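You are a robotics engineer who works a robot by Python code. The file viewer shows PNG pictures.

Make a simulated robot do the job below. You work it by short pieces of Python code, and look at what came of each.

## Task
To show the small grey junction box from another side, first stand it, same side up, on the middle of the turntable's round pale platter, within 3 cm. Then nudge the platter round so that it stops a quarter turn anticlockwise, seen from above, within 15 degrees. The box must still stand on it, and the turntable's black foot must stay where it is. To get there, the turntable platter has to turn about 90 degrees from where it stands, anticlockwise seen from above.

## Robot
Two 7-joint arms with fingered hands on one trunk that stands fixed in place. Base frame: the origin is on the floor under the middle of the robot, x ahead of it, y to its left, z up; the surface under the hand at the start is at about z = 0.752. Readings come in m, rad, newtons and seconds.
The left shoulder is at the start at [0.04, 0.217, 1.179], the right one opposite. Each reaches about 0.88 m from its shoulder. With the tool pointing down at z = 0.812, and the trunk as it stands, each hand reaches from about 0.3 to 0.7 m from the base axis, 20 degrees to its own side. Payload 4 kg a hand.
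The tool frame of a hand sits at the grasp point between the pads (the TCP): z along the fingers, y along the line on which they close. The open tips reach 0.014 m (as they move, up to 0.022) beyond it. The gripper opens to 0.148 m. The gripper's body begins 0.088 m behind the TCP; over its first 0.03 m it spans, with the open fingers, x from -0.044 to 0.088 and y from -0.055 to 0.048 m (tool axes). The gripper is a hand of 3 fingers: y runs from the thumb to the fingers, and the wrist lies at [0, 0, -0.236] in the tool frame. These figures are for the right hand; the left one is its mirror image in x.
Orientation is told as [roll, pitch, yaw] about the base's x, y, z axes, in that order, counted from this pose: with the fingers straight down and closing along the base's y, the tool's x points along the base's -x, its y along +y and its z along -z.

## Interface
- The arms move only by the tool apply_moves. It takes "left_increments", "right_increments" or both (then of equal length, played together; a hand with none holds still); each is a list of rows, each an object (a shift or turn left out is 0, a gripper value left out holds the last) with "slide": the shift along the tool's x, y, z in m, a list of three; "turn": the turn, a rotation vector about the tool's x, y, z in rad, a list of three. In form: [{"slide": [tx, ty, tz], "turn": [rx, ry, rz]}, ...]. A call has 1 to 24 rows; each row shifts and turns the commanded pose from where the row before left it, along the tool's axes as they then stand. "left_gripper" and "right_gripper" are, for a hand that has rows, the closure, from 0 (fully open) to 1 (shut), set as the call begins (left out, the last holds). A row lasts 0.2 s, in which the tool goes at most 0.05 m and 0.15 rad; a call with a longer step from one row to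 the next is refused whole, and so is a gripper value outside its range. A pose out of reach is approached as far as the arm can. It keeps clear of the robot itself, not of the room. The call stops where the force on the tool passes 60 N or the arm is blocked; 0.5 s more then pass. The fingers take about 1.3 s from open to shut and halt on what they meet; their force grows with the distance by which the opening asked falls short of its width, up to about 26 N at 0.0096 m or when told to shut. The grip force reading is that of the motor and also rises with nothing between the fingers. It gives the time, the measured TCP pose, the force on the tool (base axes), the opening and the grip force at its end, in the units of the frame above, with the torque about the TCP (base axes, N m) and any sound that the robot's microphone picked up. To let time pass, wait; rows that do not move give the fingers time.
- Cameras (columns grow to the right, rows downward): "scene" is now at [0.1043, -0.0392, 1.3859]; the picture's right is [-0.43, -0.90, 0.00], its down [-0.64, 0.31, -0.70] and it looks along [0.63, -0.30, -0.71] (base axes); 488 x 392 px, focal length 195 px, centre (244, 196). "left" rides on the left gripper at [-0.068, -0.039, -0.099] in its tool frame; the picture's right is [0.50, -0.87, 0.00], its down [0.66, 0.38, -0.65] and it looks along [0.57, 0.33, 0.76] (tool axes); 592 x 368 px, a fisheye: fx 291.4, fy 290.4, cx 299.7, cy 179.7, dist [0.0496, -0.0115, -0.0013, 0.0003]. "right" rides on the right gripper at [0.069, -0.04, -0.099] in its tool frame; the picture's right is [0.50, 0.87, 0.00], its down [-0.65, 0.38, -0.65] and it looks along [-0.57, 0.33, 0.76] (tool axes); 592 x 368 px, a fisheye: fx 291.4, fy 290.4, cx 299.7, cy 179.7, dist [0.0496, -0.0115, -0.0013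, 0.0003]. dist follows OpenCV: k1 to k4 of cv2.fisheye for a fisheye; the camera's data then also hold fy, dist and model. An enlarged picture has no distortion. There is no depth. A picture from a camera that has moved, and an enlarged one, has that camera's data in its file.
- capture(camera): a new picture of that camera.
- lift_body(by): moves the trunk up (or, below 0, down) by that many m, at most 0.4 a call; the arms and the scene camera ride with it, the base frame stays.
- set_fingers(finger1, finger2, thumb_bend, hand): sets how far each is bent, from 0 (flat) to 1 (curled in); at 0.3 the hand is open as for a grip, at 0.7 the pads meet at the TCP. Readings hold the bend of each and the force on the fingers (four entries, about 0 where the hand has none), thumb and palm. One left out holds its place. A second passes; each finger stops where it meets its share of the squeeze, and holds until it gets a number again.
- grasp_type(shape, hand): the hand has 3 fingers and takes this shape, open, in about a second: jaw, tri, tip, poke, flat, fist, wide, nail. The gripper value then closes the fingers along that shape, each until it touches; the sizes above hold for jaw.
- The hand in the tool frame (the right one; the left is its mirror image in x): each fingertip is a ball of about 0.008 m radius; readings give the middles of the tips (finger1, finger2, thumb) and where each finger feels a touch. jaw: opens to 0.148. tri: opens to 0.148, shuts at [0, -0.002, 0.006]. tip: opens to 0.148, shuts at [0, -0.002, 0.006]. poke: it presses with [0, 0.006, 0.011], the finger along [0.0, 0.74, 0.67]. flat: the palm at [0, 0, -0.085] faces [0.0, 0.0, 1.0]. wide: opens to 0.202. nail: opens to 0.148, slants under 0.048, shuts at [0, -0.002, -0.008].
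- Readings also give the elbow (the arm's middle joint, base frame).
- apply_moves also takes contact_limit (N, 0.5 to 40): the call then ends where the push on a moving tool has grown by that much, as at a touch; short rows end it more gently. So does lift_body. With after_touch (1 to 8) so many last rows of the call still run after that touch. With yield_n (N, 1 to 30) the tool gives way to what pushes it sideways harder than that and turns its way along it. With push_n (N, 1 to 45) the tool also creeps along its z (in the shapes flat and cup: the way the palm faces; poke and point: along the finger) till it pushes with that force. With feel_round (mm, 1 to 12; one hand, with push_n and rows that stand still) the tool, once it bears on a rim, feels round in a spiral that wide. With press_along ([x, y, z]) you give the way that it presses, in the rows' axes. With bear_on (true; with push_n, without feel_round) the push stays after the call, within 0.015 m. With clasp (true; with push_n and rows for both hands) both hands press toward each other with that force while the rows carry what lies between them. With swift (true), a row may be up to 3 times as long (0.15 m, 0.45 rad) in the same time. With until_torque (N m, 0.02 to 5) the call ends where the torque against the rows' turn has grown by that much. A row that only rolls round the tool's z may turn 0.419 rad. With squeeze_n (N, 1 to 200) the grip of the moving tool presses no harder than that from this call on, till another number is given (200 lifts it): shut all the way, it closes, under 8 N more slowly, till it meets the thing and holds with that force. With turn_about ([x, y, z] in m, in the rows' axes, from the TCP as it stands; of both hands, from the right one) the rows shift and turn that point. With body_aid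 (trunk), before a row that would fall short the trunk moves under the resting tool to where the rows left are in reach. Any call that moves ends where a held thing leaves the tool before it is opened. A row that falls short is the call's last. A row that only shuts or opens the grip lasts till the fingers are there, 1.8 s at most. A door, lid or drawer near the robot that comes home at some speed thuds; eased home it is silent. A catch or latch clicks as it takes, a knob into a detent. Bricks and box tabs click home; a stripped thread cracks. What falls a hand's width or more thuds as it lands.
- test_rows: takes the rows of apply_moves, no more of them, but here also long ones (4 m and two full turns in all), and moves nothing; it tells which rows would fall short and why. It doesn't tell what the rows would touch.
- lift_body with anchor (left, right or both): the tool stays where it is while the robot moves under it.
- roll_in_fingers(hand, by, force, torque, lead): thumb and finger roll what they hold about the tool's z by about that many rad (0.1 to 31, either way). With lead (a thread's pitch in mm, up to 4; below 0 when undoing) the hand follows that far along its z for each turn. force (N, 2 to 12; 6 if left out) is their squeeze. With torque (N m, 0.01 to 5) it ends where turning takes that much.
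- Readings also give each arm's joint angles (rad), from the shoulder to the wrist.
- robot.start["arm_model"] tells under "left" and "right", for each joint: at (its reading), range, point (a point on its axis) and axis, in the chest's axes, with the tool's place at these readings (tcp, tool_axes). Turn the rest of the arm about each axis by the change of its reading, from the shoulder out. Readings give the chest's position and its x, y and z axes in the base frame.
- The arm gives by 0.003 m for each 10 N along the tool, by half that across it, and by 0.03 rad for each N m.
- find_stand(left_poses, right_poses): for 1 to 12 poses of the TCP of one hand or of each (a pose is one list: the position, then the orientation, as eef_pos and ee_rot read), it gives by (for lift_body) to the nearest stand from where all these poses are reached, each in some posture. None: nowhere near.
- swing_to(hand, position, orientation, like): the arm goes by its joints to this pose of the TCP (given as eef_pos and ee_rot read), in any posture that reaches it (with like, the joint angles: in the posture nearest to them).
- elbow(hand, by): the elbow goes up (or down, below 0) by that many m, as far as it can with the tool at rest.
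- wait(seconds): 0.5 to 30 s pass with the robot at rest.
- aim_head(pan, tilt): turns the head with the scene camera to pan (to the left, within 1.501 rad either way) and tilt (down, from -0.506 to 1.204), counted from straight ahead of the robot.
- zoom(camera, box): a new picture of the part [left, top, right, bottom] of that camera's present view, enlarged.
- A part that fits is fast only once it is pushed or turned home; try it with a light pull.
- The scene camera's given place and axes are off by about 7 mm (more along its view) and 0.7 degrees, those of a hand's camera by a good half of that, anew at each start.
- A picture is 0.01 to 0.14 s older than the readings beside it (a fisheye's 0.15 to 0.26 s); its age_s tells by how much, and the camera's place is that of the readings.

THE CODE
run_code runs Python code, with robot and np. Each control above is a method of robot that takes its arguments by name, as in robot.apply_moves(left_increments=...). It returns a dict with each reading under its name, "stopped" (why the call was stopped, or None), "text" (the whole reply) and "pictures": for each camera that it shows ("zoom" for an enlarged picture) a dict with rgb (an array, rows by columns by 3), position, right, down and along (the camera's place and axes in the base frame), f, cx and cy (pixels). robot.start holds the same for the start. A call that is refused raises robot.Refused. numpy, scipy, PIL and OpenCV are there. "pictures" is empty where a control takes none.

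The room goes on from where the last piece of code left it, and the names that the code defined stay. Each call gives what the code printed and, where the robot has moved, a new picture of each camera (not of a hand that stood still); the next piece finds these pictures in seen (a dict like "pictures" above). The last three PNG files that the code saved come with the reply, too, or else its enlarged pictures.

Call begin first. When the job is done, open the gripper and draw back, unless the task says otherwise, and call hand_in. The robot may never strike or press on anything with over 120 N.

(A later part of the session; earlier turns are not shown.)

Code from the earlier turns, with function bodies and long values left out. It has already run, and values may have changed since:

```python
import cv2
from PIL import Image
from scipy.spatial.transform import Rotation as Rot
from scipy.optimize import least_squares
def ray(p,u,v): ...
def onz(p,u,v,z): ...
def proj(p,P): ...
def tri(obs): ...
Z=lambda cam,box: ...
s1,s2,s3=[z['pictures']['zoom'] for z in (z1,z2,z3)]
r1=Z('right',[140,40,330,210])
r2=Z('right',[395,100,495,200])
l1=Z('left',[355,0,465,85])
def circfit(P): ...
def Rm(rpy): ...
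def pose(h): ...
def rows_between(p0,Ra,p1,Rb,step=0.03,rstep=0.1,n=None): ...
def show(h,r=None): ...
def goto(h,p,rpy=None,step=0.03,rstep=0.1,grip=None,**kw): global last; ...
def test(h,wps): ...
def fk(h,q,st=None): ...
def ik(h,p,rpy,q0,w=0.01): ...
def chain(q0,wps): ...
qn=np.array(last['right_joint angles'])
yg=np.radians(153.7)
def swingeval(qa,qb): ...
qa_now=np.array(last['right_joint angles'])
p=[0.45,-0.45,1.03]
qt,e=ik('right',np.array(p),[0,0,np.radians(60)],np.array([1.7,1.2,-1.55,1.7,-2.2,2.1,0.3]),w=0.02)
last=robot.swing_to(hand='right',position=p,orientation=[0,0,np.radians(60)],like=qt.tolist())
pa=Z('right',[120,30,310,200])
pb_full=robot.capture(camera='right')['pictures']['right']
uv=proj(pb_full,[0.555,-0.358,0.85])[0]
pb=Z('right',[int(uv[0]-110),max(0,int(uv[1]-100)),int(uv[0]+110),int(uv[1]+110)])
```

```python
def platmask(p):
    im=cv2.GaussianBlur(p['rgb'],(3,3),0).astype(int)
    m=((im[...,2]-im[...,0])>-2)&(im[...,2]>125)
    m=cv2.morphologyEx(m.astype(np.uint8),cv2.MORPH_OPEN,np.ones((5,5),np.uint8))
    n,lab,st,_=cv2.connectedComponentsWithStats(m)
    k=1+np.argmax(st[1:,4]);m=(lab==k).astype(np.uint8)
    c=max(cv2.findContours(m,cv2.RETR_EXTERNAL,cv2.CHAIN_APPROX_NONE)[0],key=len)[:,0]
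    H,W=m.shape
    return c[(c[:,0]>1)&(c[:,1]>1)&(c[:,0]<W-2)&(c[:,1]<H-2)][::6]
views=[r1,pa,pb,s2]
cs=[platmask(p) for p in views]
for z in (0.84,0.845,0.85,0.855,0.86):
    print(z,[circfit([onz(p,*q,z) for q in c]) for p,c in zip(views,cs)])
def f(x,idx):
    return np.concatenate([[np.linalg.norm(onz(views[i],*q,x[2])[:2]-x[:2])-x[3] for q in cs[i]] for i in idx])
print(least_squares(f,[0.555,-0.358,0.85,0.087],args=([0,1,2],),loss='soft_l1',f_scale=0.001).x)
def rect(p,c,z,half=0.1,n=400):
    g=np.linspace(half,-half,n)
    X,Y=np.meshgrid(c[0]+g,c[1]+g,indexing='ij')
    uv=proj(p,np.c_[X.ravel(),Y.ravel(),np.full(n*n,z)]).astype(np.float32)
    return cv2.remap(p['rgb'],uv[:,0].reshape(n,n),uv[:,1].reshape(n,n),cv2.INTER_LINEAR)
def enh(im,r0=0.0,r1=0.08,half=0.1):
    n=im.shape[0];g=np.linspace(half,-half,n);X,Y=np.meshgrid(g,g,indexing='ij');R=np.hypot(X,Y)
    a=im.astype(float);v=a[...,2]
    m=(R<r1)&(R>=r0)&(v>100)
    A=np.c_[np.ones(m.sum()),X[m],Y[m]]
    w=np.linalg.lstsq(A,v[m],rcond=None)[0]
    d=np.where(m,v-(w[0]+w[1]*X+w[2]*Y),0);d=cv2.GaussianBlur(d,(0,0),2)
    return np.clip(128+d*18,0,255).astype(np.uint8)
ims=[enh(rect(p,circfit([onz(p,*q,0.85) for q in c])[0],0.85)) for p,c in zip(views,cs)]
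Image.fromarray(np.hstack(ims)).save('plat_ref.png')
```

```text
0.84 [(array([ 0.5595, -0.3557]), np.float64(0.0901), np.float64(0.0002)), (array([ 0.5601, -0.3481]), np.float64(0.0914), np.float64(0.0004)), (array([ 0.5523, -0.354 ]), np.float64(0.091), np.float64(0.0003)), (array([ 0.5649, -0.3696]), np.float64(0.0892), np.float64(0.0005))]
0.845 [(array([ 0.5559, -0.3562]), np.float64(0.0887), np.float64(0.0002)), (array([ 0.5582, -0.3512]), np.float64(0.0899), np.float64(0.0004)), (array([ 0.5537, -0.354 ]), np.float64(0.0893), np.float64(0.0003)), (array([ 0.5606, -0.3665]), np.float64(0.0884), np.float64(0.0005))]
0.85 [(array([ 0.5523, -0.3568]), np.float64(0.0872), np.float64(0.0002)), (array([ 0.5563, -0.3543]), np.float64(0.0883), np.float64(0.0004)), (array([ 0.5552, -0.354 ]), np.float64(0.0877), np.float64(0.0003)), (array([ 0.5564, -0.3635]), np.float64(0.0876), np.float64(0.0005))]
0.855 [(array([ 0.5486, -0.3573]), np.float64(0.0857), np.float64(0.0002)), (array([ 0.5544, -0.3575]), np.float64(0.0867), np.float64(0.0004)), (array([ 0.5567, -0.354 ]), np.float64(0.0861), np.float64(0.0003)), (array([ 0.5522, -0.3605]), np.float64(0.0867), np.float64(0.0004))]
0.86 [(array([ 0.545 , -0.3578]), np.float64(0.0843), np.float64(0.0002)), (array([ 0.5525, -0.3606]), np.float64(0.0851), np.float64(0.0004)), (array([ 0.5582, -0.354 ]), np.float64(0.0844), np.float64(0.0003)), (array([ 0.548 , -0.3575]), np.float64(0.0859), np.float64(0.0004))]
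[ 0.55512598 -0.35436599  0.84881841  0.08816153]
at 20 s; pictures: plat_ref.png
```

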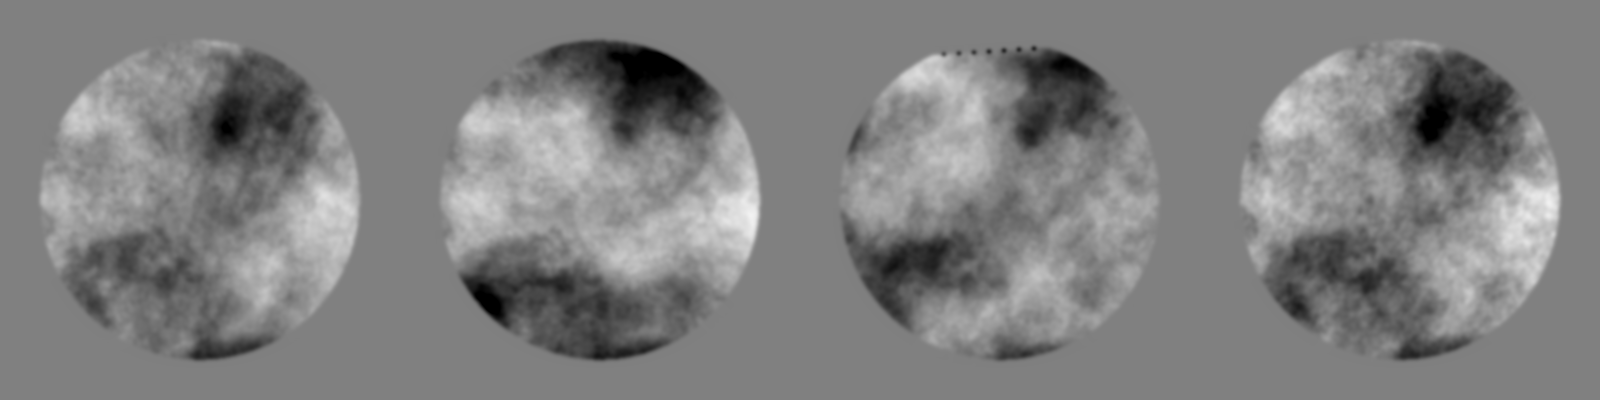

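```python
PC=np.array([0.555,-0.355]);PZ=0.849
goto('right',[0.432,-0.067,1.0],[0,0,yg])
goto('right',[0.432,-0.067,0.90],[0,0,yg])
f_=robot.capture(camera='right')['pictures']['right']
uv=proj(f_,[0.432,-0.067,0.81])[0];print(uv)
b1=Z('right',[int(uv[0]-100),max(0,int(uv[1]-100)),int(uv[0]+100),int(uv[1]+100)])
```

```text
t 23.1 stop None eef_pos=[0.4336, -0.0635, 1.0006] ee_rot=[0.0, 0.001, 2.686] contact_force=[-0.1, -0.3, -0.6] moment=[0.05, -0.01, 0.0] finger_gap=0.1478 finger_force=0.0
t 24.5 stop None eef_pos=[0.4291, -0.0686, 0.9003] ee_rot=[-0.005, -0.001, 2.679] contact_force=[-0.6, -0.3, 0.7] moment=[0.02, 0.01, -0.07] finger_gap=0.1478 finger_force=0.1
[297.81182626  85.97348325]
at 25 s; pictures: scene, right, 031_zoom.png
```

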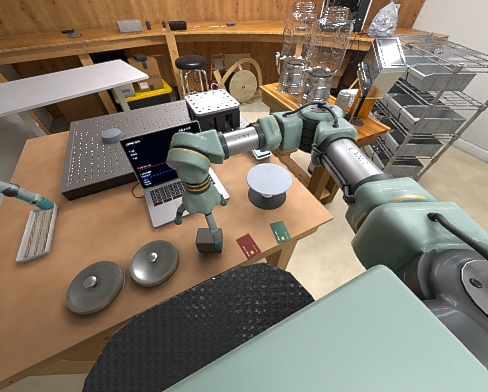

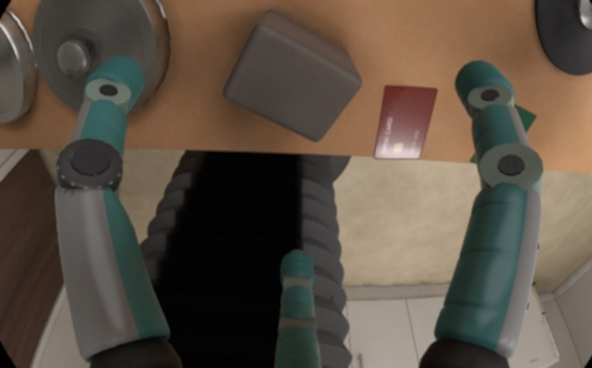

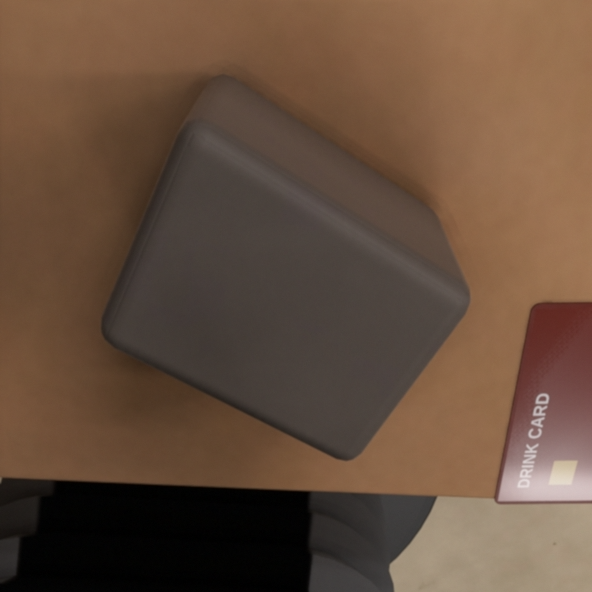

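```python
last=robot.wait(seconds=0.5);show('right')
cb={'FL':(190,118),'FR':(472,297),'NR':(347,464),'NL':(99,335)}
cl={'FL':(167,227),'FR':(468,202),'NR':(410,435),'NL':(138,452)}
cr={'FL':(232,478),'FR':(172,322),'NR':(365,240),'NL':(412,405)}
for k in cb: print(k,tri([(b1,*cb[k]),(r2,*cr[k])]),tri([(b1,*cb[k]),(l1,*cl[k]),(r2,*cr[k])])[0])
def boxpose(p,c,z):
    Q={k:onz(p,*c[k],z) for k in c}
    a=(Q['FL']+Q['NL']-Q['FR']-Q['NR'])/2;b=(Q['FL']-Q['NL']+Q['FR']-Q['NR'])/2
    print(z,np.mean(list(Q.values()),0).round(4),round(np.linalg.norm(a),4),round(np.degrees(np.arctan2(a[1],a[0])),1),round(np.linalg.norm(b),4),round(np.degrees(np.arctan2(b[1],b[0])),1))
for z in (0.815,0.82,0.825): boxpose(b1,cb,z)
print(onz(b1,216,68,0.754),onz(b1,436,208,0.754))
```

```text
t 25.0 stop None eef_pos=[0.4291, -0.0686, 0.9002] ee_rot=[-0.005, -0.001, 2.679] contact_force=[0.0, 0.1, 0.1] moment=[0.0, 0.0, -0.01] finger_gap=0.1478 finger_force=0.0
FL (array([ 0.47700422, -0.04163592,  0.8190446 ]), [np.float64(0.0004612363562736859), np.float64(0.00046123635627364244)]) [ 0.4749794  -0.04101258  0.81981727]
FR (array([ 0.44181475, -0.10907488,  0.81883925]), [np.float64(0.00016040752453173947), np.float64(0.0001604075245317247)]) [ 0.44042625 -0.10881555  0.81953478]
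NR (array([ 0.39223742, -0.08308738,  0.82004284]), [np.float64(0.000283068044865021), np.float64(0.00028306804486502205)]) [ 0.39048821 -0.08364485  0.82190081]
NL (array([ 0.42625833, -0.01575791,  0.81833521]), [np.float64(4.823802854056102e-05), np.float64(4.823802854072208e-05)]) [ 0.42424672 -0.01574456  0.81972966]
0.815 [ 0.4324 -0.0623  0.815 ] 0.0776 62.6 0.0578 -27.1
0.82 [ 0.4345 -0.0624  0.82  ] 0.0755 62.6 0.0562 -27.1
0.825 [ 0.4367 -0.0625  0.825 ] 0.0734 62.6 0.0547 -27.1
[ 0.47726725 -0.04068183  0.754     ] [ 0.44457622 -0.10827993  0.754     ]
at 25 s; pictures: scene
```

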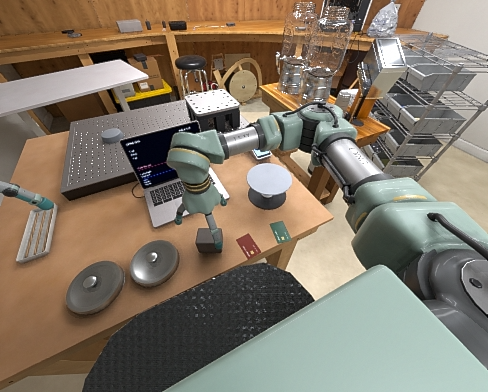

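```python
yg=np.radians(152.7)
goto('right',[0.436,-0.0585,0.85],[0,0,yg],step=0.02,grip=0.1)
goto('right',[0.436,-0.0585,0.802],[0,0,yg],step=0.015,contact_limit=6)
print(last['right_fingertips'])
zs=Z('scene',[165,185,255,275])
```

```text
t 26.3 stop None eef_pos=[0.4366, -0.0606, 0.8501] ee_rot=[-0.002, -0.001, 2.665] contact_force=[0.3, -0.7, -0.8] moment=[-0.02, -0.01, 0.02] finger_gap=0.1294 finger_force=0.0
t 28.8 stop None eef_pos=[0.4367, -0.0566, 0.8016] ee_rot=[0.0, -0.002, 2.666] contact_force=[-0.4, 0.1, 0.2] moment=[0.0, -0.01, 0.03] finger_gap=0.1316 finger_force=0.1
[[0.0653, 0.0373, 0.0062], [-0.0652, 0.0366, 0.0066], [-0.0006, -0.0755, 0.0063]]
at 29 s; pictures: scene, right, 037_zoom.png
```

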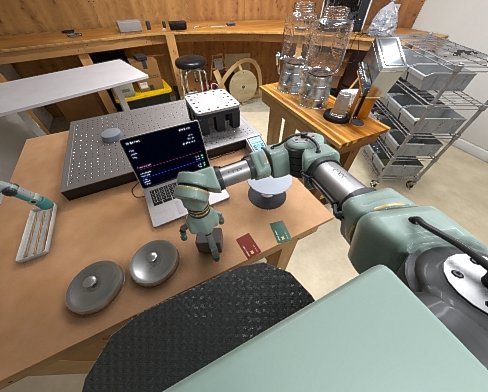

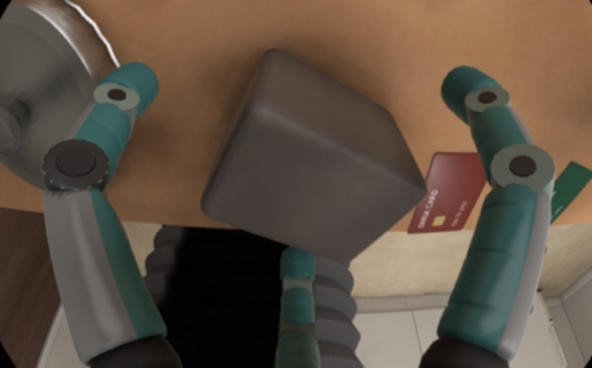

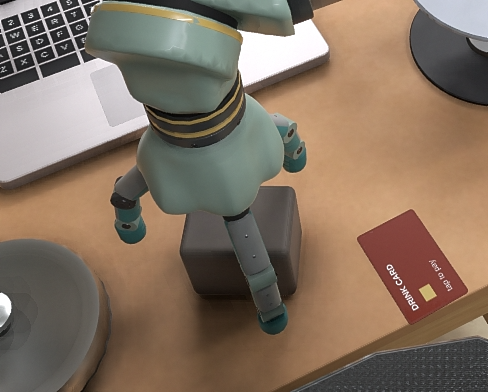

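```python
ZR={'slide':[0,0,0],'turn':[0,0,0]}
last=robot.apply_moves(right_increments=[ZR]*3,right_gripper=0.4)
show('right');print(last['right_fingertips'])
last=robot.apply_moves(right_increments=[ZR]*6,right_gripper=1.0,squeeze_n=12)
show('right');print(last['text'])
zs=Z('scene',[165,185,255,275])
```

```text
t 30.6 stop None eef_pos=[0.4366, -0.0566, 0.8015] ee_rot=[0.0, -0.002, 2.666] contact_force=[0.1, -0.6, 0.0] moment=[-0.03, 0.03, 0.0] finger_gap=0.0882 finger_force=0.0
[[0.0456, 0.0263, 0.0058], [-0.0447, 0.0261, 0.0061], [-0.0003, -0.0514, 0.0065]]
t 33.0 stop None eef_pos=[0.4366, -0.0566, 0.8012] ee_rot=[0.0, -0.004, 2.666] contact_force=[-0.5, 0.1, -0.9] moment=[0.01, 0.03, -0.01] finger_gap=0.0642 finger_force=11.7
clock: 33.0
left_eef_pos: [0.4784, 0.3012, 1.0795]
left_ee_rot: [-0.002, 0.0, -0.001]
left_contact_force: [-0.4, 0.6, -0.2]
left_mean force: [0.1, -0.1, 0.14]
left_moment: [0.02, 0.01, 0.0]
left_finger_gap: 0.1478
left_finger_force: 0.1
left_shape: jaw
left_bend: [0.3, 0.3, 0.3]
left_finger forces: [0.0, 0.1, 0.0, 0.1, 0.0, 0.0]
left_fingertips: [[-0.0715, 0.0414, 0.0056], [0.0704, 0.0415, 0.0057], [0.0002, -0.0817, 0.0059]]
left_joint angles: [1.932, 0.909, -1.625, 1.745, -2.082, 2.187, -1.485]
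left_elbow: [0.2722, 0.4832, 1.2603]
right_eef_pos: [0.4366, -0.0566, 0.8012]
right_ee_rot: [0.0, -0.004, 2.666]
right_contact_force: [-0.5, 0.1, -0.9]
right_mean force: [0.05, 0.01, -0.06]
right_moment: [0.01, 0.03, -0.01]
right_finger_gap: 0.0642
right_finger_force: 11.7
right_shape: jaw
right_bend: [0.52, 0.52, 0.53]
right_finger forces: [8.8, 9.0, 0.1, 0.1, 9.4, 0.0]
right_fingertips: [[0.0358, 0.02, 0.0055], [-0.035, 0.0201, 0.0056], [0.0003, -0.0386, 0.0058]]
right_touch: [[0.0301, 0.02, 0.0058], [-0.03, 0.0197, 0.0063], [0.0006, -0.0321, 0.0058]]
right_joint angles: [1.318, 0.394, -1.677, 1.838, -2.384, 1.73, -0.15]
right_elbow: [0.3759, -0.3277, 1.0832]
right joints allow a turn about the tool's z of: [3.491, -3.142]
trunk travel left (down, up): [-0.345, 0.161]
chest position: [0.0065, 0.0015, 1.1721]
chest axes: [[1.0, 0.0, -0.0046], [0.0, 1.0, -0.001], [0.0046, 0.001, 1.0]]
head pan, tilt: [-0.447, 0.85]
at 33 s; pictures: scene, right, 041_zoom.png
```

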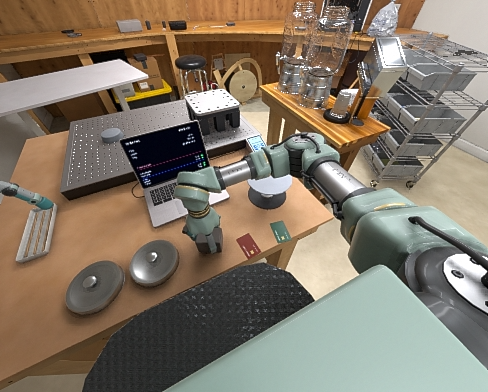

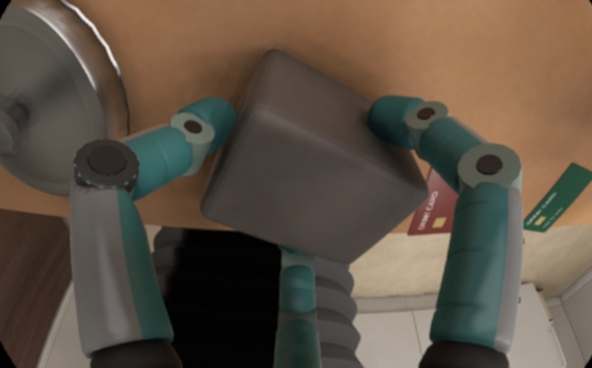

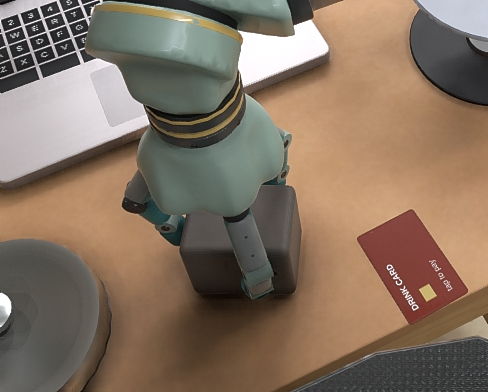

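```python
zgrip=last['right_eef_pos'][2]
goto('right',[0.4366,-0.0566,0.83],step=0.008)
last=robot.wait(seconds=1);show('right');print(last['right_mean force'],last['right_fingertips'],last['right_touch'],last['right_finger forces'])
```

```text
t 34.4 stop None eef_pos=[0.4364, -0.0573, 0.8296] ee_rot=[0.01, -0.003, 2.667] contact_force=[-0.2, 0.4, -1.6] moment=[-0.03, -0.01, 0.0] finger_gap=0.0642 finger_force=12.2
t 35.4 stop None eef_pos=[0.4359, -0.0571, 0.8296] ee_rot=[0.01, -0.003, 2.667] contact_force=[0.3, 0.6, -1.7] moment=[-0.01, -0.01, 0.02] finger_gap=0.0642 finger_force=11.9
[-0.18, 0.25, -1.16] [[0.0358, 0.02, 0.0055], [-0.035, 0.0201, 0.0056], [0.0004, -0.0388, 0.005]] [[0.0301, 0.0197, 0.0061], [-0.03, 0.0204, 0.006], [-0.0003, -0.0328, 0.0061]] [9.7, 9.8, 0.0, 0.0, 8.9, 0.0]
at 35 s; pictures: scene, right
```

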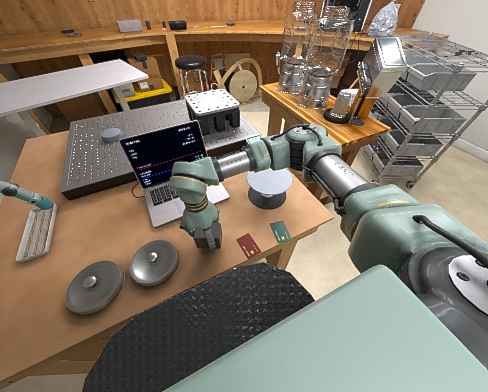

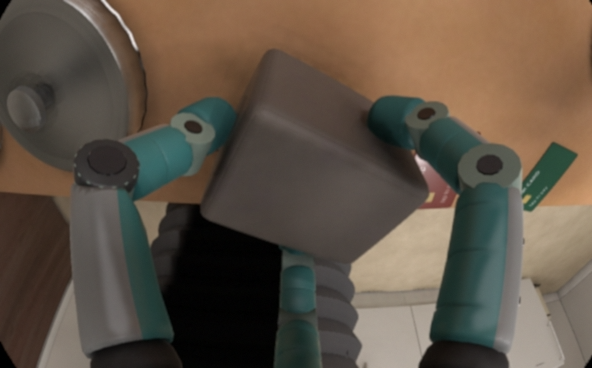

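```python
goto('right',[0.436,-0.057,0.96],[0,0,yg],step=0.02)
goto('right',[0.5576,-0.349,0.96],[0,0,yg],step=0.025)
goto('right',[0.5576,-0.349,0.92],[0,0,yg],step=0.012)
last=robot.wait(seconds=1);show('right');print(last['right_mean force'])
zs=Z('scene',[225,125,315,215])
```

```text
t 37.5 stop None eef_pos=[0.4354, -0.0578, 0.9611] ee_rot=[-0.001, -0.002, 2.668] contact_force=[-0.3, -0.2, -1.4] moment=[0.01, -0.01, -0.02] finger_gap=0.0639 finger_force=12.5
t 40.9 stop None eef_pos=[0.5559, -0.3515, 0.9605] ee_rot=[-0.003, 0.009, 2.662] contact_force=[-0.5, 0.3, -1.5] moment=[0.02, -0.02, -0.02] finger_gap=0.063 finger_force=11.8
t 42.9 stop None eef_pos=[0.5591, -0.3467, 0.9185] ee_rot=[-0.004, 0.0, 2.659] contact_force=[-0.7, 1.0, -1.2] moment=[-0.01, 0.0, -0.01] finger_gap=0.0632 finger_force=11.9
t 43.9 stop None eef_pos=[0.559, -0.3468, 0.9188] ee_rot=[-0.004, 0.0, 2.658] contact_force=[-0.2, 0.2, -1.1] moment=[0.02, -0.02, 0.01] finger_gap=0.063 finger_force=12.0
[0.17, 0.04, -1.18]
at 44 s; pictures: scene, right, 050_zoom.png
```

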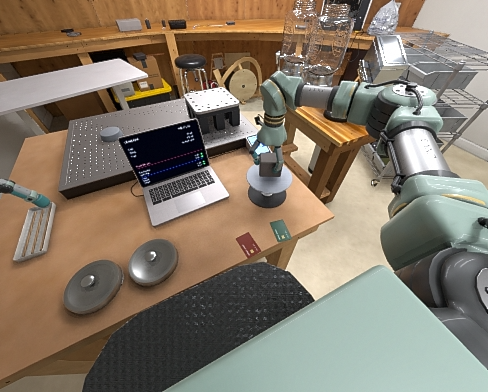

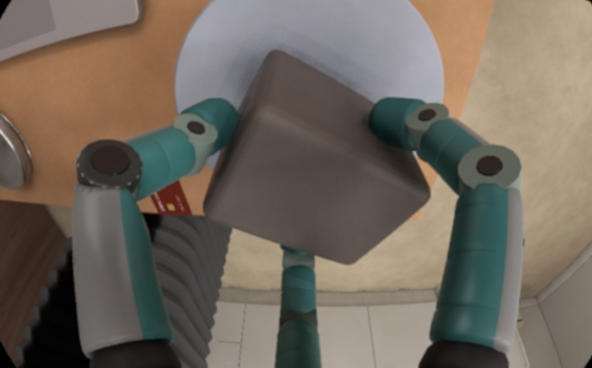

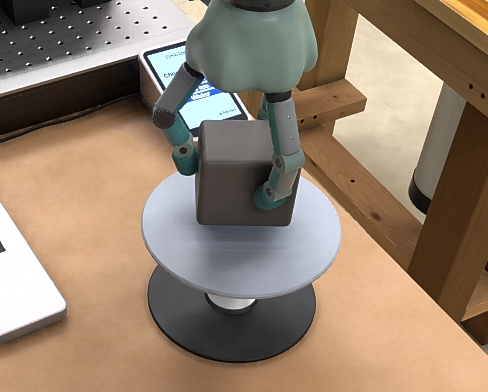

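```python
goto('right',[0.5576,-0.3485,0.907],[0,0,yg],step=0.004)
p0,Ra=pose('right')
rows=rows_between(p0,Ra,p0+[0,0,-0.016],Ra,step=0.001)
last=robot.apply_moves(right_increments=rows,contact_limit=2.0);show('right')
last=robot.wait(seconds=1);show('right');print(last['right_mean force'],last['right_touch'])
zs=Z('scene',[225,125,315,215])
```

```text
t 45.0 stop None eef_pos=[0.5569, -0.3483, 0.9074] ee_rot=[-0.003, -0.001, 2.668] contact_force=[0.0, 0.7, -0.9] moment=[-0.01, 0.03, -0.03] finger_gap=0.063 finger_force=11.9
t 47.6 stop stopped in row 11 (right hand): the force on the tool changed by as much as was asked; the commanded pose now lies on the row's line, as far along as the tool got eef_pos=[0.557, -0.3468, 0.9006] ee_rot=[-0.001, -0.001, 2.668] contact_force=[0.1, -0.4, -0.7] moment=[-0.04, 0.05, -0.02] finger_gap=0.0629 finger_force=11.9
t 48.6 stop None eef_pos=[0.5571, -0.3468, 0.9007] ee_rot=[-0.003, -0.001, 2.668] contact_force=[-0.5, 0.0, -1.0] moment=[-0.01, 0.04, 0.0] finger_gap=0.0634 finger_force=12.2
[0.06, -0.22, -1.07] [[0.0303, 0.0207, 0.0051], [-0.0298, 0.0206, 0.0061], [0.0, -0.0319, 0.0056]]
at 49 s; pictures: scene, right, 055_zoom.png
```

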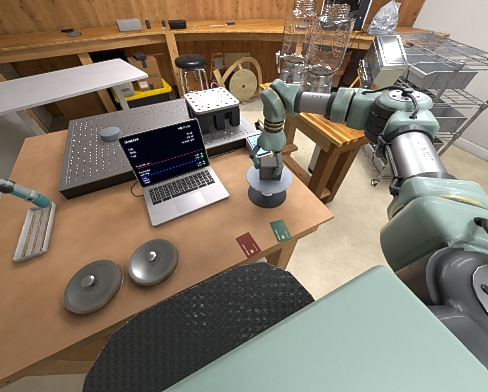

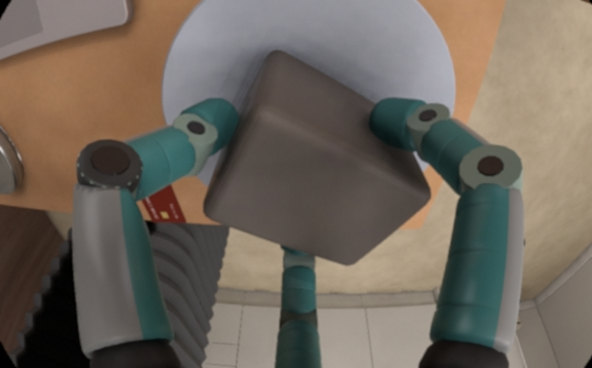

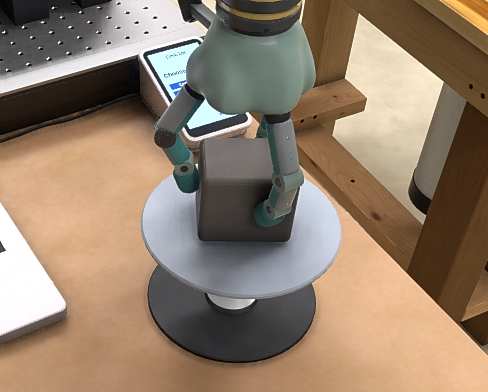

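```python
for i in range(6):
    last=robot.apply_moves(right_increments=[{'slide':[0,0,0.0006]}]+[ZR]*5)
    print(last['right_eef_pos'],last['right_mean force'])
    if last['right_mean force'][2]>-0.1: break
```

```text
[0.5567, -0.3467, 0.9003] [0.03, 0.17, 0.37]
at 50 s; pictures: scene
```

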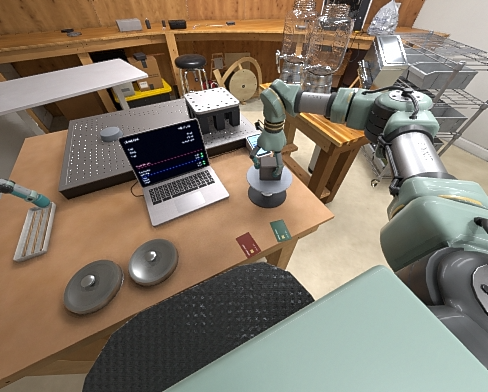

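```python
last=robot.apply_moves(right_increments=[ZR]*4,right_gripper=0.45);show('right')
last=robot.apply_moves(right_increments=[ZR]*4,right_gripper=0.0);show('right')
p0,_=pose('right')
goto('right',[p0[0],p0[1],1.0],step=0.015)
last=robot.wait(seconds=0.5)
h1=Z('right',[185,0,415,175])
sb=Z('scene',[230,140,310,220])
```

```text
t 51.7 stop None eef_pos=[0.5573, -0.3473, 0.8998] ee_rot=[-0.003, -0.001, 2.668] contact_force=[-0.8, -0.4, -0.2] moment=[-0.02, 0.02, 0.0] finger_gap=0.0815 finger_force=0.1
t 53.5 stop None eef_pos=[0.5574, -0.3472, 0.8998] ee_rot=[-0.003, -0.001, 2.668] contact_force=[0.1, -0.1, -0.7] moment=[-0.01, 0.01, -0.02] finger_gap=0.1478 finger_force=0.1
t 55.5 stop None eef_pos=[0.558, -0.3498, 1.0002] ee_rot=[-0.003, -0.001, 2.67] contact_force=[-0.4, -0.3, -0.4] moment=[0.0, 0.02, 0.01] finger_gap=0.1478 finger_force=0.1
at 56 s; pictures: scene, right, 063_zoom.png, 064_zoom.png
```

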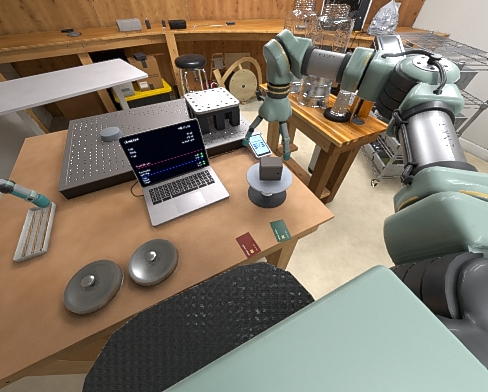

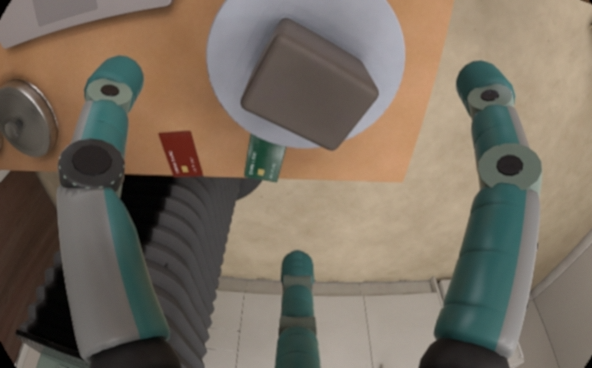

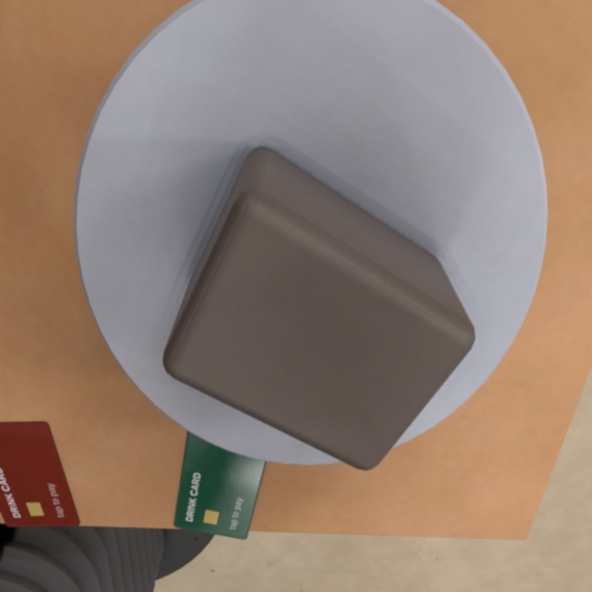

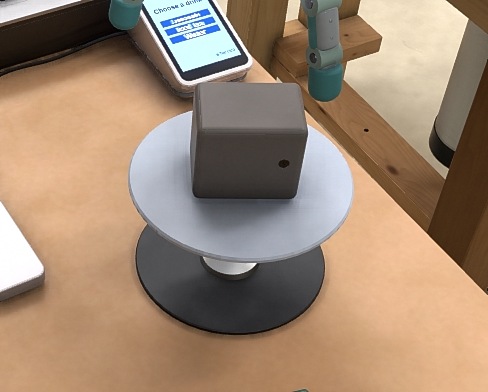

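```python
PZ=0.851
c_h1={'FL':(238,188),'FR':(478,337),'NR':(370,473),'NL':(161,366)}
boxpose(h1,c_h1,0.919)
rim=[(76,210),(90,125),(130,57),(180,10),(450,9),(505,62),(538,135),(547,210),(535,290),(505,352),(440,423),(310,464),(230,452),(150,400),(100,322)]
print(circfit([onz(h1,*q,PZ) for q in rim]))
rim_sb=[(129,184),(140,148),(170,120),(320,131),(345,160),(353,190),(340,222),(300,249),(245,258),(185,246),(145,217)]
cc=circfit([onz(sb,*q,PZ) for q in rim_sb]);print(cc)
boxpose(sb,{'FL':(196,84),'FR':(301,84),'NR':(308,131),'NL':(197,130)},0.919)
def hp(im,r0=0.0,r1=0.082,half=0.1,s=14):
    n=im.shape[0];g=np.linspace(half,-half,n);X,Y=np.meshgrid(g,g,indexing='ij');R=np.hypot(X,Y)
    a=im.astype(float);v=np.log(a.mean(2)+1)
    m=((R<r1)&(R>=r0)&(a[...,2]>110)&(a[...,2]>a[...,0])).astype(np.uint8)
    m=cv2.erode(m,np.ones((7,7),np.uint8)).astype(float)
    G=lambda x,s:cv2.GaussianBlur(x,(0,0),s)
    d=(G(v*m,2)/(G(m,2)+1e-6)-G(v*m,s)/(G(m,s)+1e-6))*m
    return d,m
def chroma(im,r0=0.0,r1=0.082,half=0.1,s=30):
    n=im.shape[0];g=np.linspace(half,-half,n);X,Y=np.meshgrid(g,g,indexing='ij');R=np.hypot(X,Y)
    a=im.astype(float)+1;v=np.log(a[...,2]/a[...,1])
    m=((R<r1)&(R>=r0)&(a[...,2]>110)&(a[...,2]>a[...,0])).astype(np.uint8)
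    m=cv2.erode(m,np.ones((7,7),np.uint8)).astype(float)
    G=lambda x,s:cv2.GaussianBlur(x,(0,0),s)
    return (G(v*m,3)/(G(m,3)+1e-6)-G(v*m,s)/(G(m,s)+1e-6))*m,m
def rotmatch(A,B,fn):
    a,ma=fn(A);b,mb=fn(B,r0=0.052);out=[]
    for ang in np.arange(-180,180,1.0):
        M=cv2.getRotationMatrix2D((199.5,199.5),ang,1)
        ar=cv2.warpAffine(a,M,(400,400));mr=cv2.warpAffine(ma,M,(400,400))
        m=(mr>0.99)&(mb>0.5)
        out.append((np.corrcoef(ar[m],b[m])[0,1],ang))
    out.sort(reverse=True);return [(round(c,2),a) for c,a in out[:3]],[(round(c,2),a) for c,a in out if abs(a-out[0][1])>15][:1]
REFh=rect(pb,circfit([onz(pb,*q,PZ) for q in cs[2]])[0],PZ)
REFs=rect(s2,circfit([onz(s2,*q,PZ) for q in cs[3]])[0],PZ)
Bh=rect(h1,circfit([onz(h1,*q,PZ) for q in rim])[0],PZ);Bs=rect(sb,cc[0],PZ)
for fn in (hp,chroma): print(fn.__name__,rotmatch(REFh,Bh,fn),rotmatch(REFs,Bs,fn))
Image.fromarray(np.vstack([np.hstack([np.clip(128+fn(i)[0]*k,0,255).astype(np.uint8) for i in (REFh,Bh,REFs,Bs)]) for fn,k in ((hp,8000),(chroma,12000))])).save('cmp.png')
```

```text
0.919 [ 0.5537 -0.3566  0.919 ] 0.0791 62.5 0.0564 -26.3
(array([ 0.5542, -0.3561]), np.float64(0.0882), np.float64(0.0006))
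(array([ 0.5563, -0.3637]), np.float64(0.0871), np.float64(0.0011))
0.919 [ 0.5575 -0.365   0.919 ] 0.0791 64.1 0.0533 -27.8
hp ([(np.float64(0.06), np.float64(126.0)), (np.float64(0.06), np.float64(125.0)), (np.float64(0.06), np.float64(127.0))], [(np.float64(0.03), np.float64(0.0))]) ([(np.float64(0.12), np.float64(-173.0)), (np.float64(0.12), np.float64(-174.0)), (np.float64(0.12), np.float64(-172.0))], [(np.float64(0.11), np.float64(179.0))])
chroma ([(np.float64(0.39), np.float64(-1.0)), (np.float64(0.38), np.float64(-2.0)), (np.float64(0.38), np.float64(0.0))], [(np.float64(0.19), np.float64(-114.0))]) ([(np.float64(0.21), np.float64(-1.0)), (np.float64(0.21), np.float64(0.0)), (np.float64(0.2), np.float64(-2.0))], [(np.float64(0.1), np.float64(-32.0))])
at 56 s; pictures: cmp.png
```

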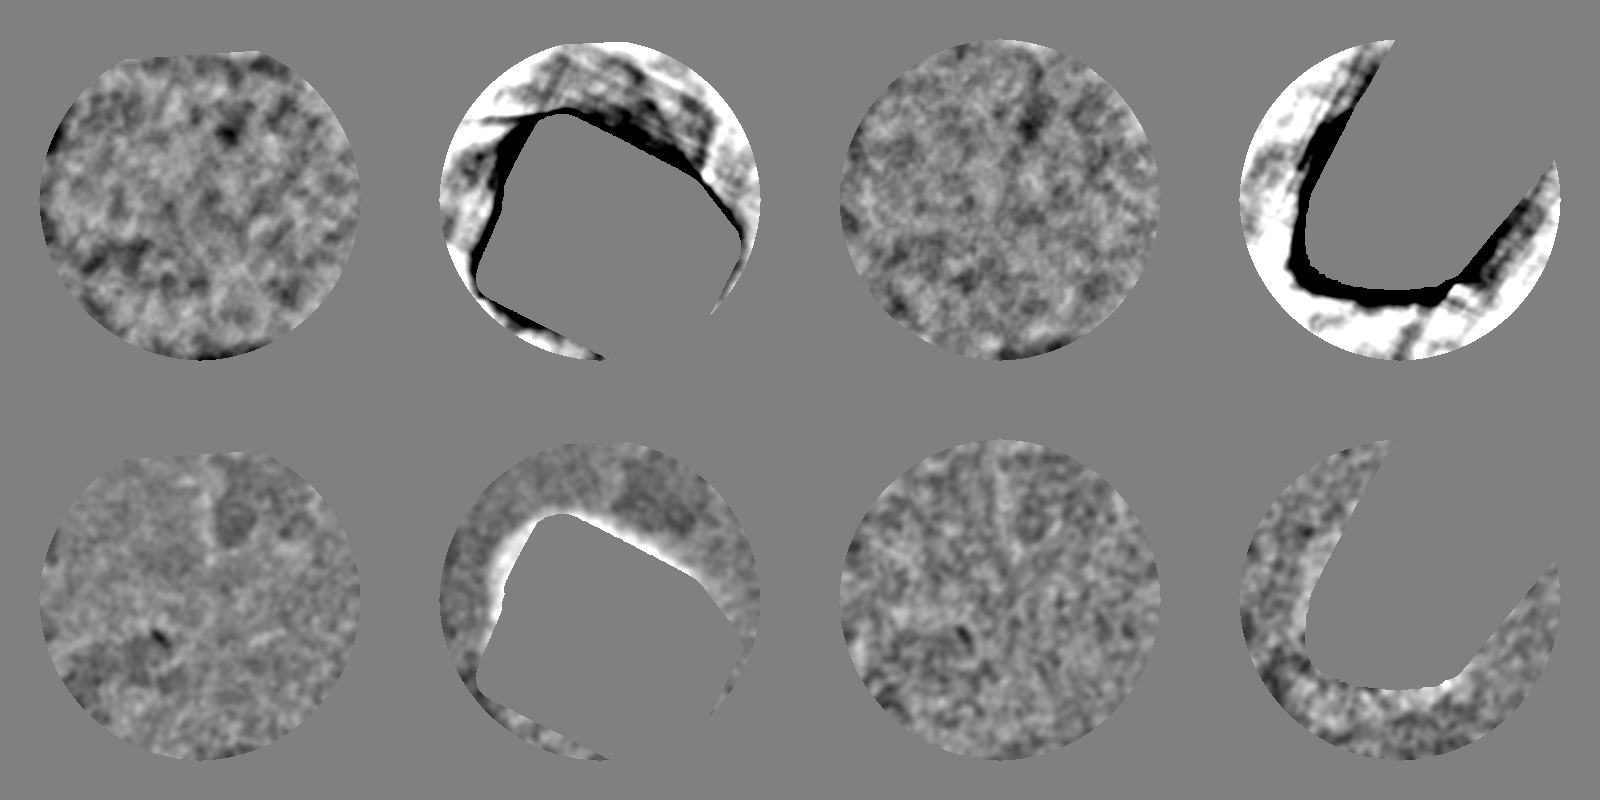

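```python
PC=np.array([0.5548,-0.3552]);RT=0.068;RTCP=RT+0.082
def at(az,z): a=np.radians(az);return [PC[0]+RTCP*np.cos(a),PC[1]+RTCP*np.sin(a),z],[0,0,a-np.pi/2]
test('right',[at(153,1.0),at(153,0.865),at(183,0.865),at(213,0.865),at(250,0.865),at(250,1.0)])
goto('right',*at(153,1.0))
goto('right',*at(153,0.89),step=0.015)
goto('right',*at(153,0.877),step=0.004)
last=robot.wait(seconds=0.5);show('right')
def tips(h='right'):
    p,R=pose(h);return np.array(last[h+'_fingertips'])@R.T+p
def tipinfo():
    t=tips()[2];d=t[:2]-PC;print('thumb',t.round(4),'r',np.hypot(*d).round(4),'az',(np.degrees(np.arctan2(d[1],d[0]))%360).round(1))
tipinfo()
zs=Z('scene',[215,140,315,240])
```

```text
every row is in reach
right fingertips at the last pose, as now bent (base frame): [[0.556, -0.558, 0.994], [0.422, -0.509, 0.995], [0.531, -0.418, 0.994]]
t 59.8 stop None eef_pos=[0.4196, -0.2845, 1.0008] ee_rot=[0.002, 0.003, 1.099] contact_force=[-0.2, 0.5, -0.5] moment=[0.0, -0.03, 0.02] finger_gap=0.1478 finger_force=0.0
t 62.0 stop None eef_pos=[0.42, -0.288, 0.8912] ee_rot=[0.004, 0.004, 1.102] contact_force=[-0.7, -0.5, -0.5] moment=[-0.02, 0.0, 0.0] finger_gap=0.1478 finger_force=0.2
t 63.1 stop None eef_pos=[0.4234, -0.2878, 0.8778] ee_rot=[-0.004, -0.005, 1.102] contact_force=[-0.3, 0.9, -0.4] moment=[0.02, 0.0, -0.03] finger_gap=0.1478 finger_force=0.0
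t 63.6 stop None eef_pos=[0.4234, -0.2878, 0.8776] ee_rot=[-0.004, -0.005, 1.102] contact_force=[0.9, 0.5, -0.1] moment=[0.01, 0.03, -0.01] finger_gap=0.1478 finger_force=0.1
thumb [ 0.4959 -0.3253  0.8726] r 0.0661 az 153.1
at 64 s; pictures: scene, right, 071_zoom.png
```

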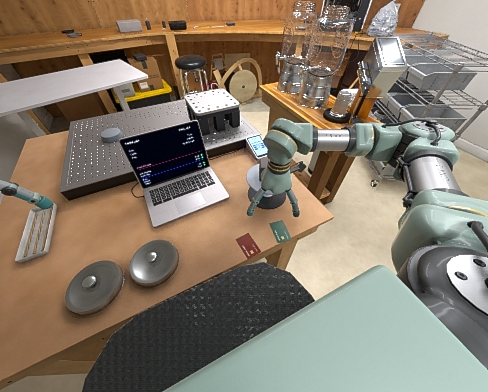

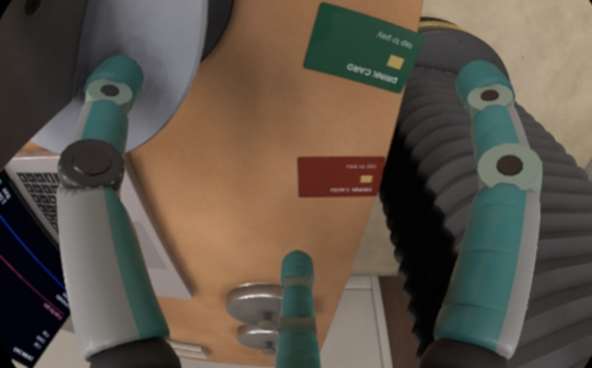

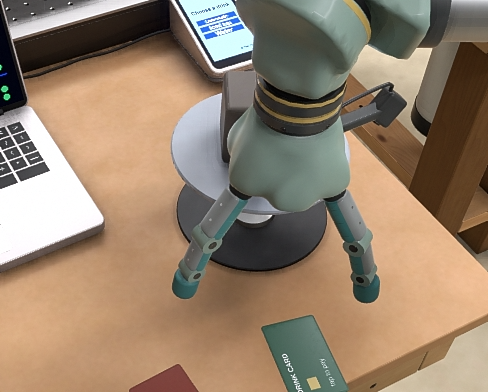

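```python
last=robot.apply_moves(right_increments=[{'slide':[0,0.001,0.004]},{'slide':[0,0.001,0.004]},ZR]);show('right')
last=robot.apply_moves(right_increments=[{'slide':[0,0,0.0005]}]*20,contact_limit=1.5);show('right')
last=robot.wait(seconds=0.6);show('right');print(last['right_mean force'],last['right_finger forces'],last.get('right_touch'));tipinfo()
```

```text
t 64.4 stop None eef_pos=[0.4196, -0.2873, 0.8688] ee_rot=[-0.004, -0.005, 1.102] contact_force=[0.1, -0.2, 0.7] moment=[-0.02, -0.02, -0.02] finger_gap=0.1478 finger_force=0.1
t 67.3 stop stopped in row 12 (right hand): the force on the tool changed by as much as was asked; the commanded pose now lies on the row's line, as far along as the tool got eef_pos=[0.4212, -0.2873, 0.8644] ee_rot=[-0.009, -0.005, 1.101] contact_force=[0.0, 0.1, 0.4] moment=[-0.03, -0.09, 0.0] finger_gap=0.1478 finger_force=0.0
t 67.9 stop None eef_pos=[0.4214, -0.287, 0.8644] ee_rot=[-0.004, -0.006, 1.101] contact_force=[1.2, -0.7, 1.0] moment=[0.0, -0.04, 0.02] finger_gap=0.1468 finger_force=0.0
[0.01, -0.29, 0.6] [0.0, 0.1, 0.0, 0.1, 0.6, 0.0] [None, None, [-0.0002, -0.0811, 0.0126]]
thumb [ 0.4952 -0.3248  0.8598] r 0.0669 az 153.0
at 68 s; pictures: scene, right
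```

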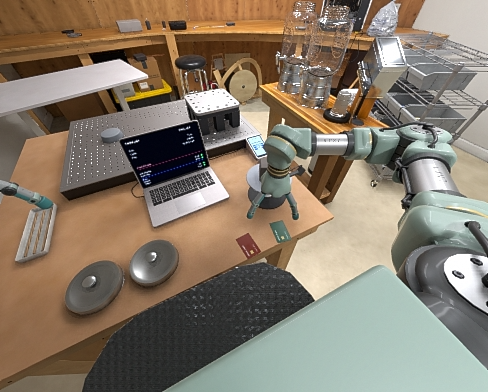

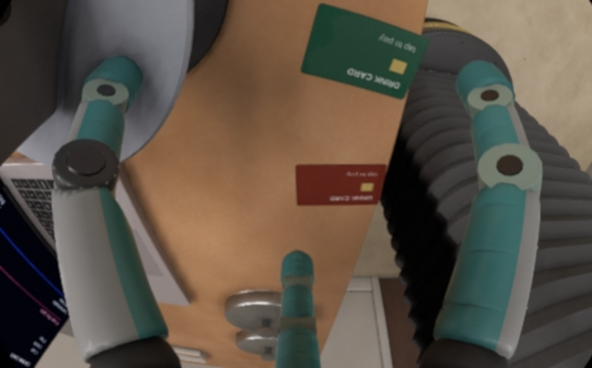

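```python
def arc_rows(steps_deg):
    p,R=pose('right');c=np.r_[PC,p[2]];rows=[]
    for d in steps_deg:
        Q=Rot.from_rotvec([0,0,np.radians(d)]).as_matrix()
        p1=c+Q@(p-c)
        rows.append({'slide':(R.T@(p1-p)).tolist(),'turn':(R.T@np.array([0,0,np.radians(d)])).tolist()})
        p=p1;R=Q@R
    return rows
before=seen['right']
st=[0,0,0.5,1,1.5]+[2]*12+[1.5,1,0.5,0,0,0]
last=robot.apply_moves(right_increments=arc_rows(st),push_n=1.5)
show('right');print(last['right_mean force'],last['right_finger forces'],last.get('right_touch'));tipinfo()
zs=Z('scene',[215,140,315,240])
```

```text
t 72.7 stop None eef_pos=[0.4046, -0.3627, 0.8645] ee_rot=[-0.005, 0.0, 1.619] contact_force=[-1.0, 0.3, 1.7] moment=[0.05, -0.15, -0.03] finger_gap=0.1479 finger_force=0.0
[0.32, -0.11, 1.48] [0.1, 0.0, 0.0, 0.0, 1.8, 0.0] [None, None, [0.0, -0.0819, 0.0132]]
thumb [ 0.4866 -0.359   0.8592] r 0.0683 az 183.2
at 73 s; pictures: scene, right, 078_zoom.png
```

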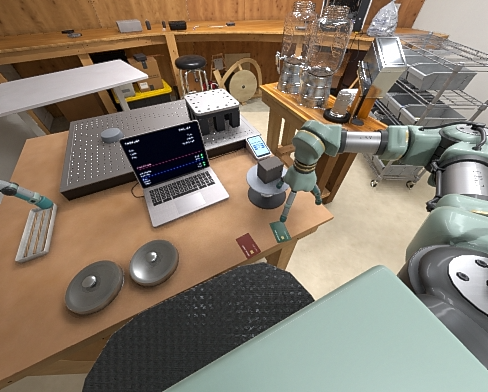

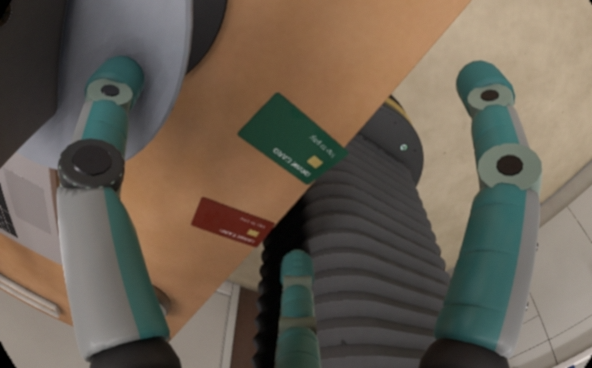

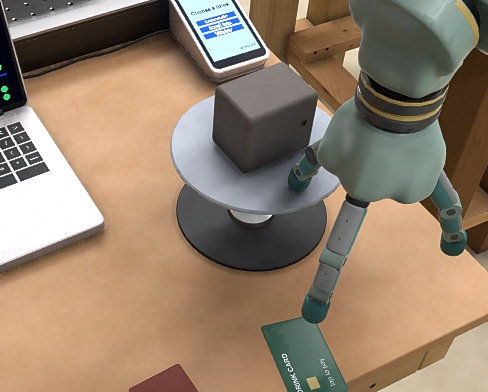

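```python
boxpose(zs,{'FL':(215,86),'FR':(284,62),'NR':(319,95),'NL':(247,121)},0.919)
for k in range(2):
    last=robot.apply_moves(right_increments=arc_rows(st),push_n=1.5)
    show('right');print(last['right_mean force'],last['right_finger forces']);tipinfo()
    if last['stopped']: break
zs=Z('scene',[215,140,315,240])
```

```text
0.919 [ 0.558  -0.3642  0.919 ] 0.0772 92.1 0.0555 3.0
t 77.8 stop None eef_pos=[0.4302, -0.4359, 0.8634] ee_rot=[-0.014, -0.003, 2.143] contact_force=[0.6, 1.0, 2.6] moment=[0.09, -0.13, -0.05] finger_gap=0.1476 finger_force=0.0
[0.18, 0.15, 1.48] [0.1, 0.0, 0.1, 0.0, 1.9, 0.1]
thumb [ 0.4981 -0.3923  0.8584] r 0.0678 az 213.2
t 83.1 stop None eef_pos=[0.4855, -0.4865, 0.8642] ee_rot=[-0.008, -0.007, 2.67] contact_force=[-0.1, 0.4, 1.0] moment=[0.08, -0.06, 0.02] finger_gap=0.1472 finger_force=0.0
[0.06, 0.02, 1.77] [0.0, 0.1, 0.1, 0.1, 1.2, 0.0]
thumb [ 0.5232 -0.4127  0.8581] r 0.0656 az 241.2
at 83 s; pictures: scene, right, 082_zoom.png
```

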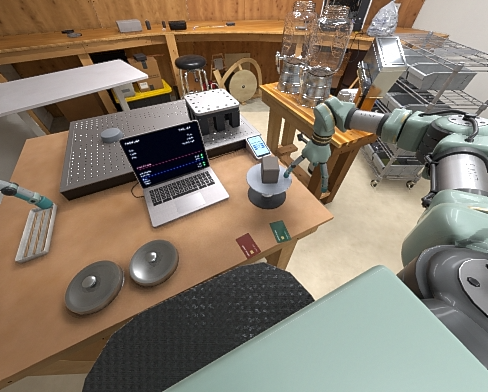

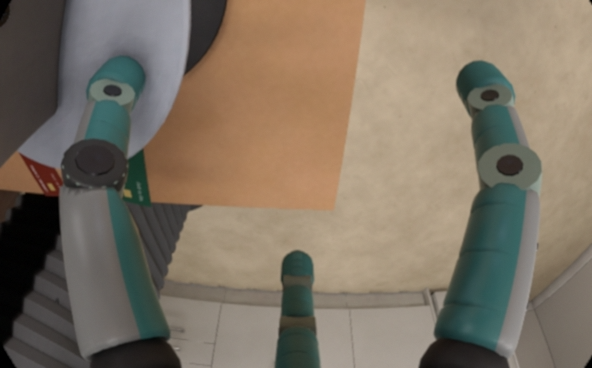

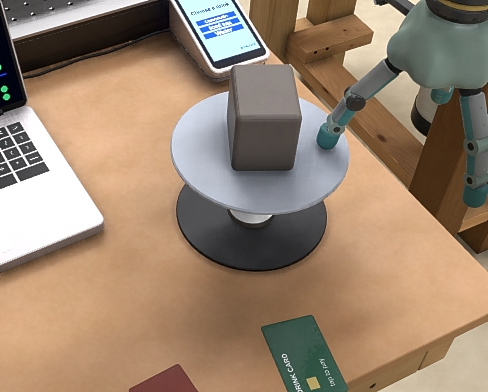

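```python
zq=Z('scene',[240,145,305,210])
boxpose(zs,{'FL':(236,118),'FR':(231,66),'NR':(291,64),'NL':(302,117)},0.919)
```

```text
0.919 [ 0.5587 -0.3631  0.919 ] 0.0752 154.9 0.0583 66.6
at 83 s; pictures: 084_zoom.png
```

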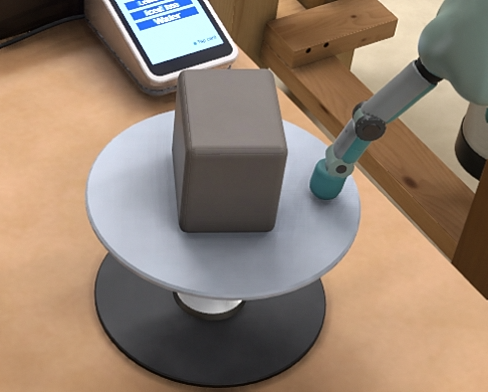

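```python
last=robot.apply_moves(right_increments=[{'slide':[0,0,-d]} for d in (0.001,0.001,0.002,0.004,0.008,0.015,0.02)]);show('right')
p0,_=pose('right')
goto('right',[p0[0],p0[1],1.01],step=0.02)
goto('right',[0.558,-0.35,1.01],[0,0,yg],step=0.025)
last=robot.wait(seconds=3)
h2=Z('right',[185,0,415,175])
sb2=Z('scene',[230,140,310,220])
```

```text
t 85.1 stop None eef_pos=[0.4855, -0.4875, 0.9154] ee_rot=[-0.008, -0.009, 2.67] contact_force=[-1.0, -0.2, -1.2] moment=[0.01, -0.02, 0.01] finger_gap=0.148 finger_force=0.0
t 86.8 stop None eef_pos=[0.4868, -0.4872, 1.0093] ee_rot=[-0.008, -0.009, 2.67] contact_force=[0.8, 0.3, -0.7] moment=[0.02, 0.0, 0.01] finger_gap=0.148 finger_force=0.1
t 88.7 stop None eef_pos=[0.5572, -0.3498, 1.0086] ee_rot=[0.005, 0.0, 2.667] contact_force=[0.3, 0.1, -0.6] moment=[0.01, 0.03, -0.01] finger_gap=0.148 finger_force=0.1
at 92 s; pictures: scene, right, 089_zoom.png, 090_zoom.png
```

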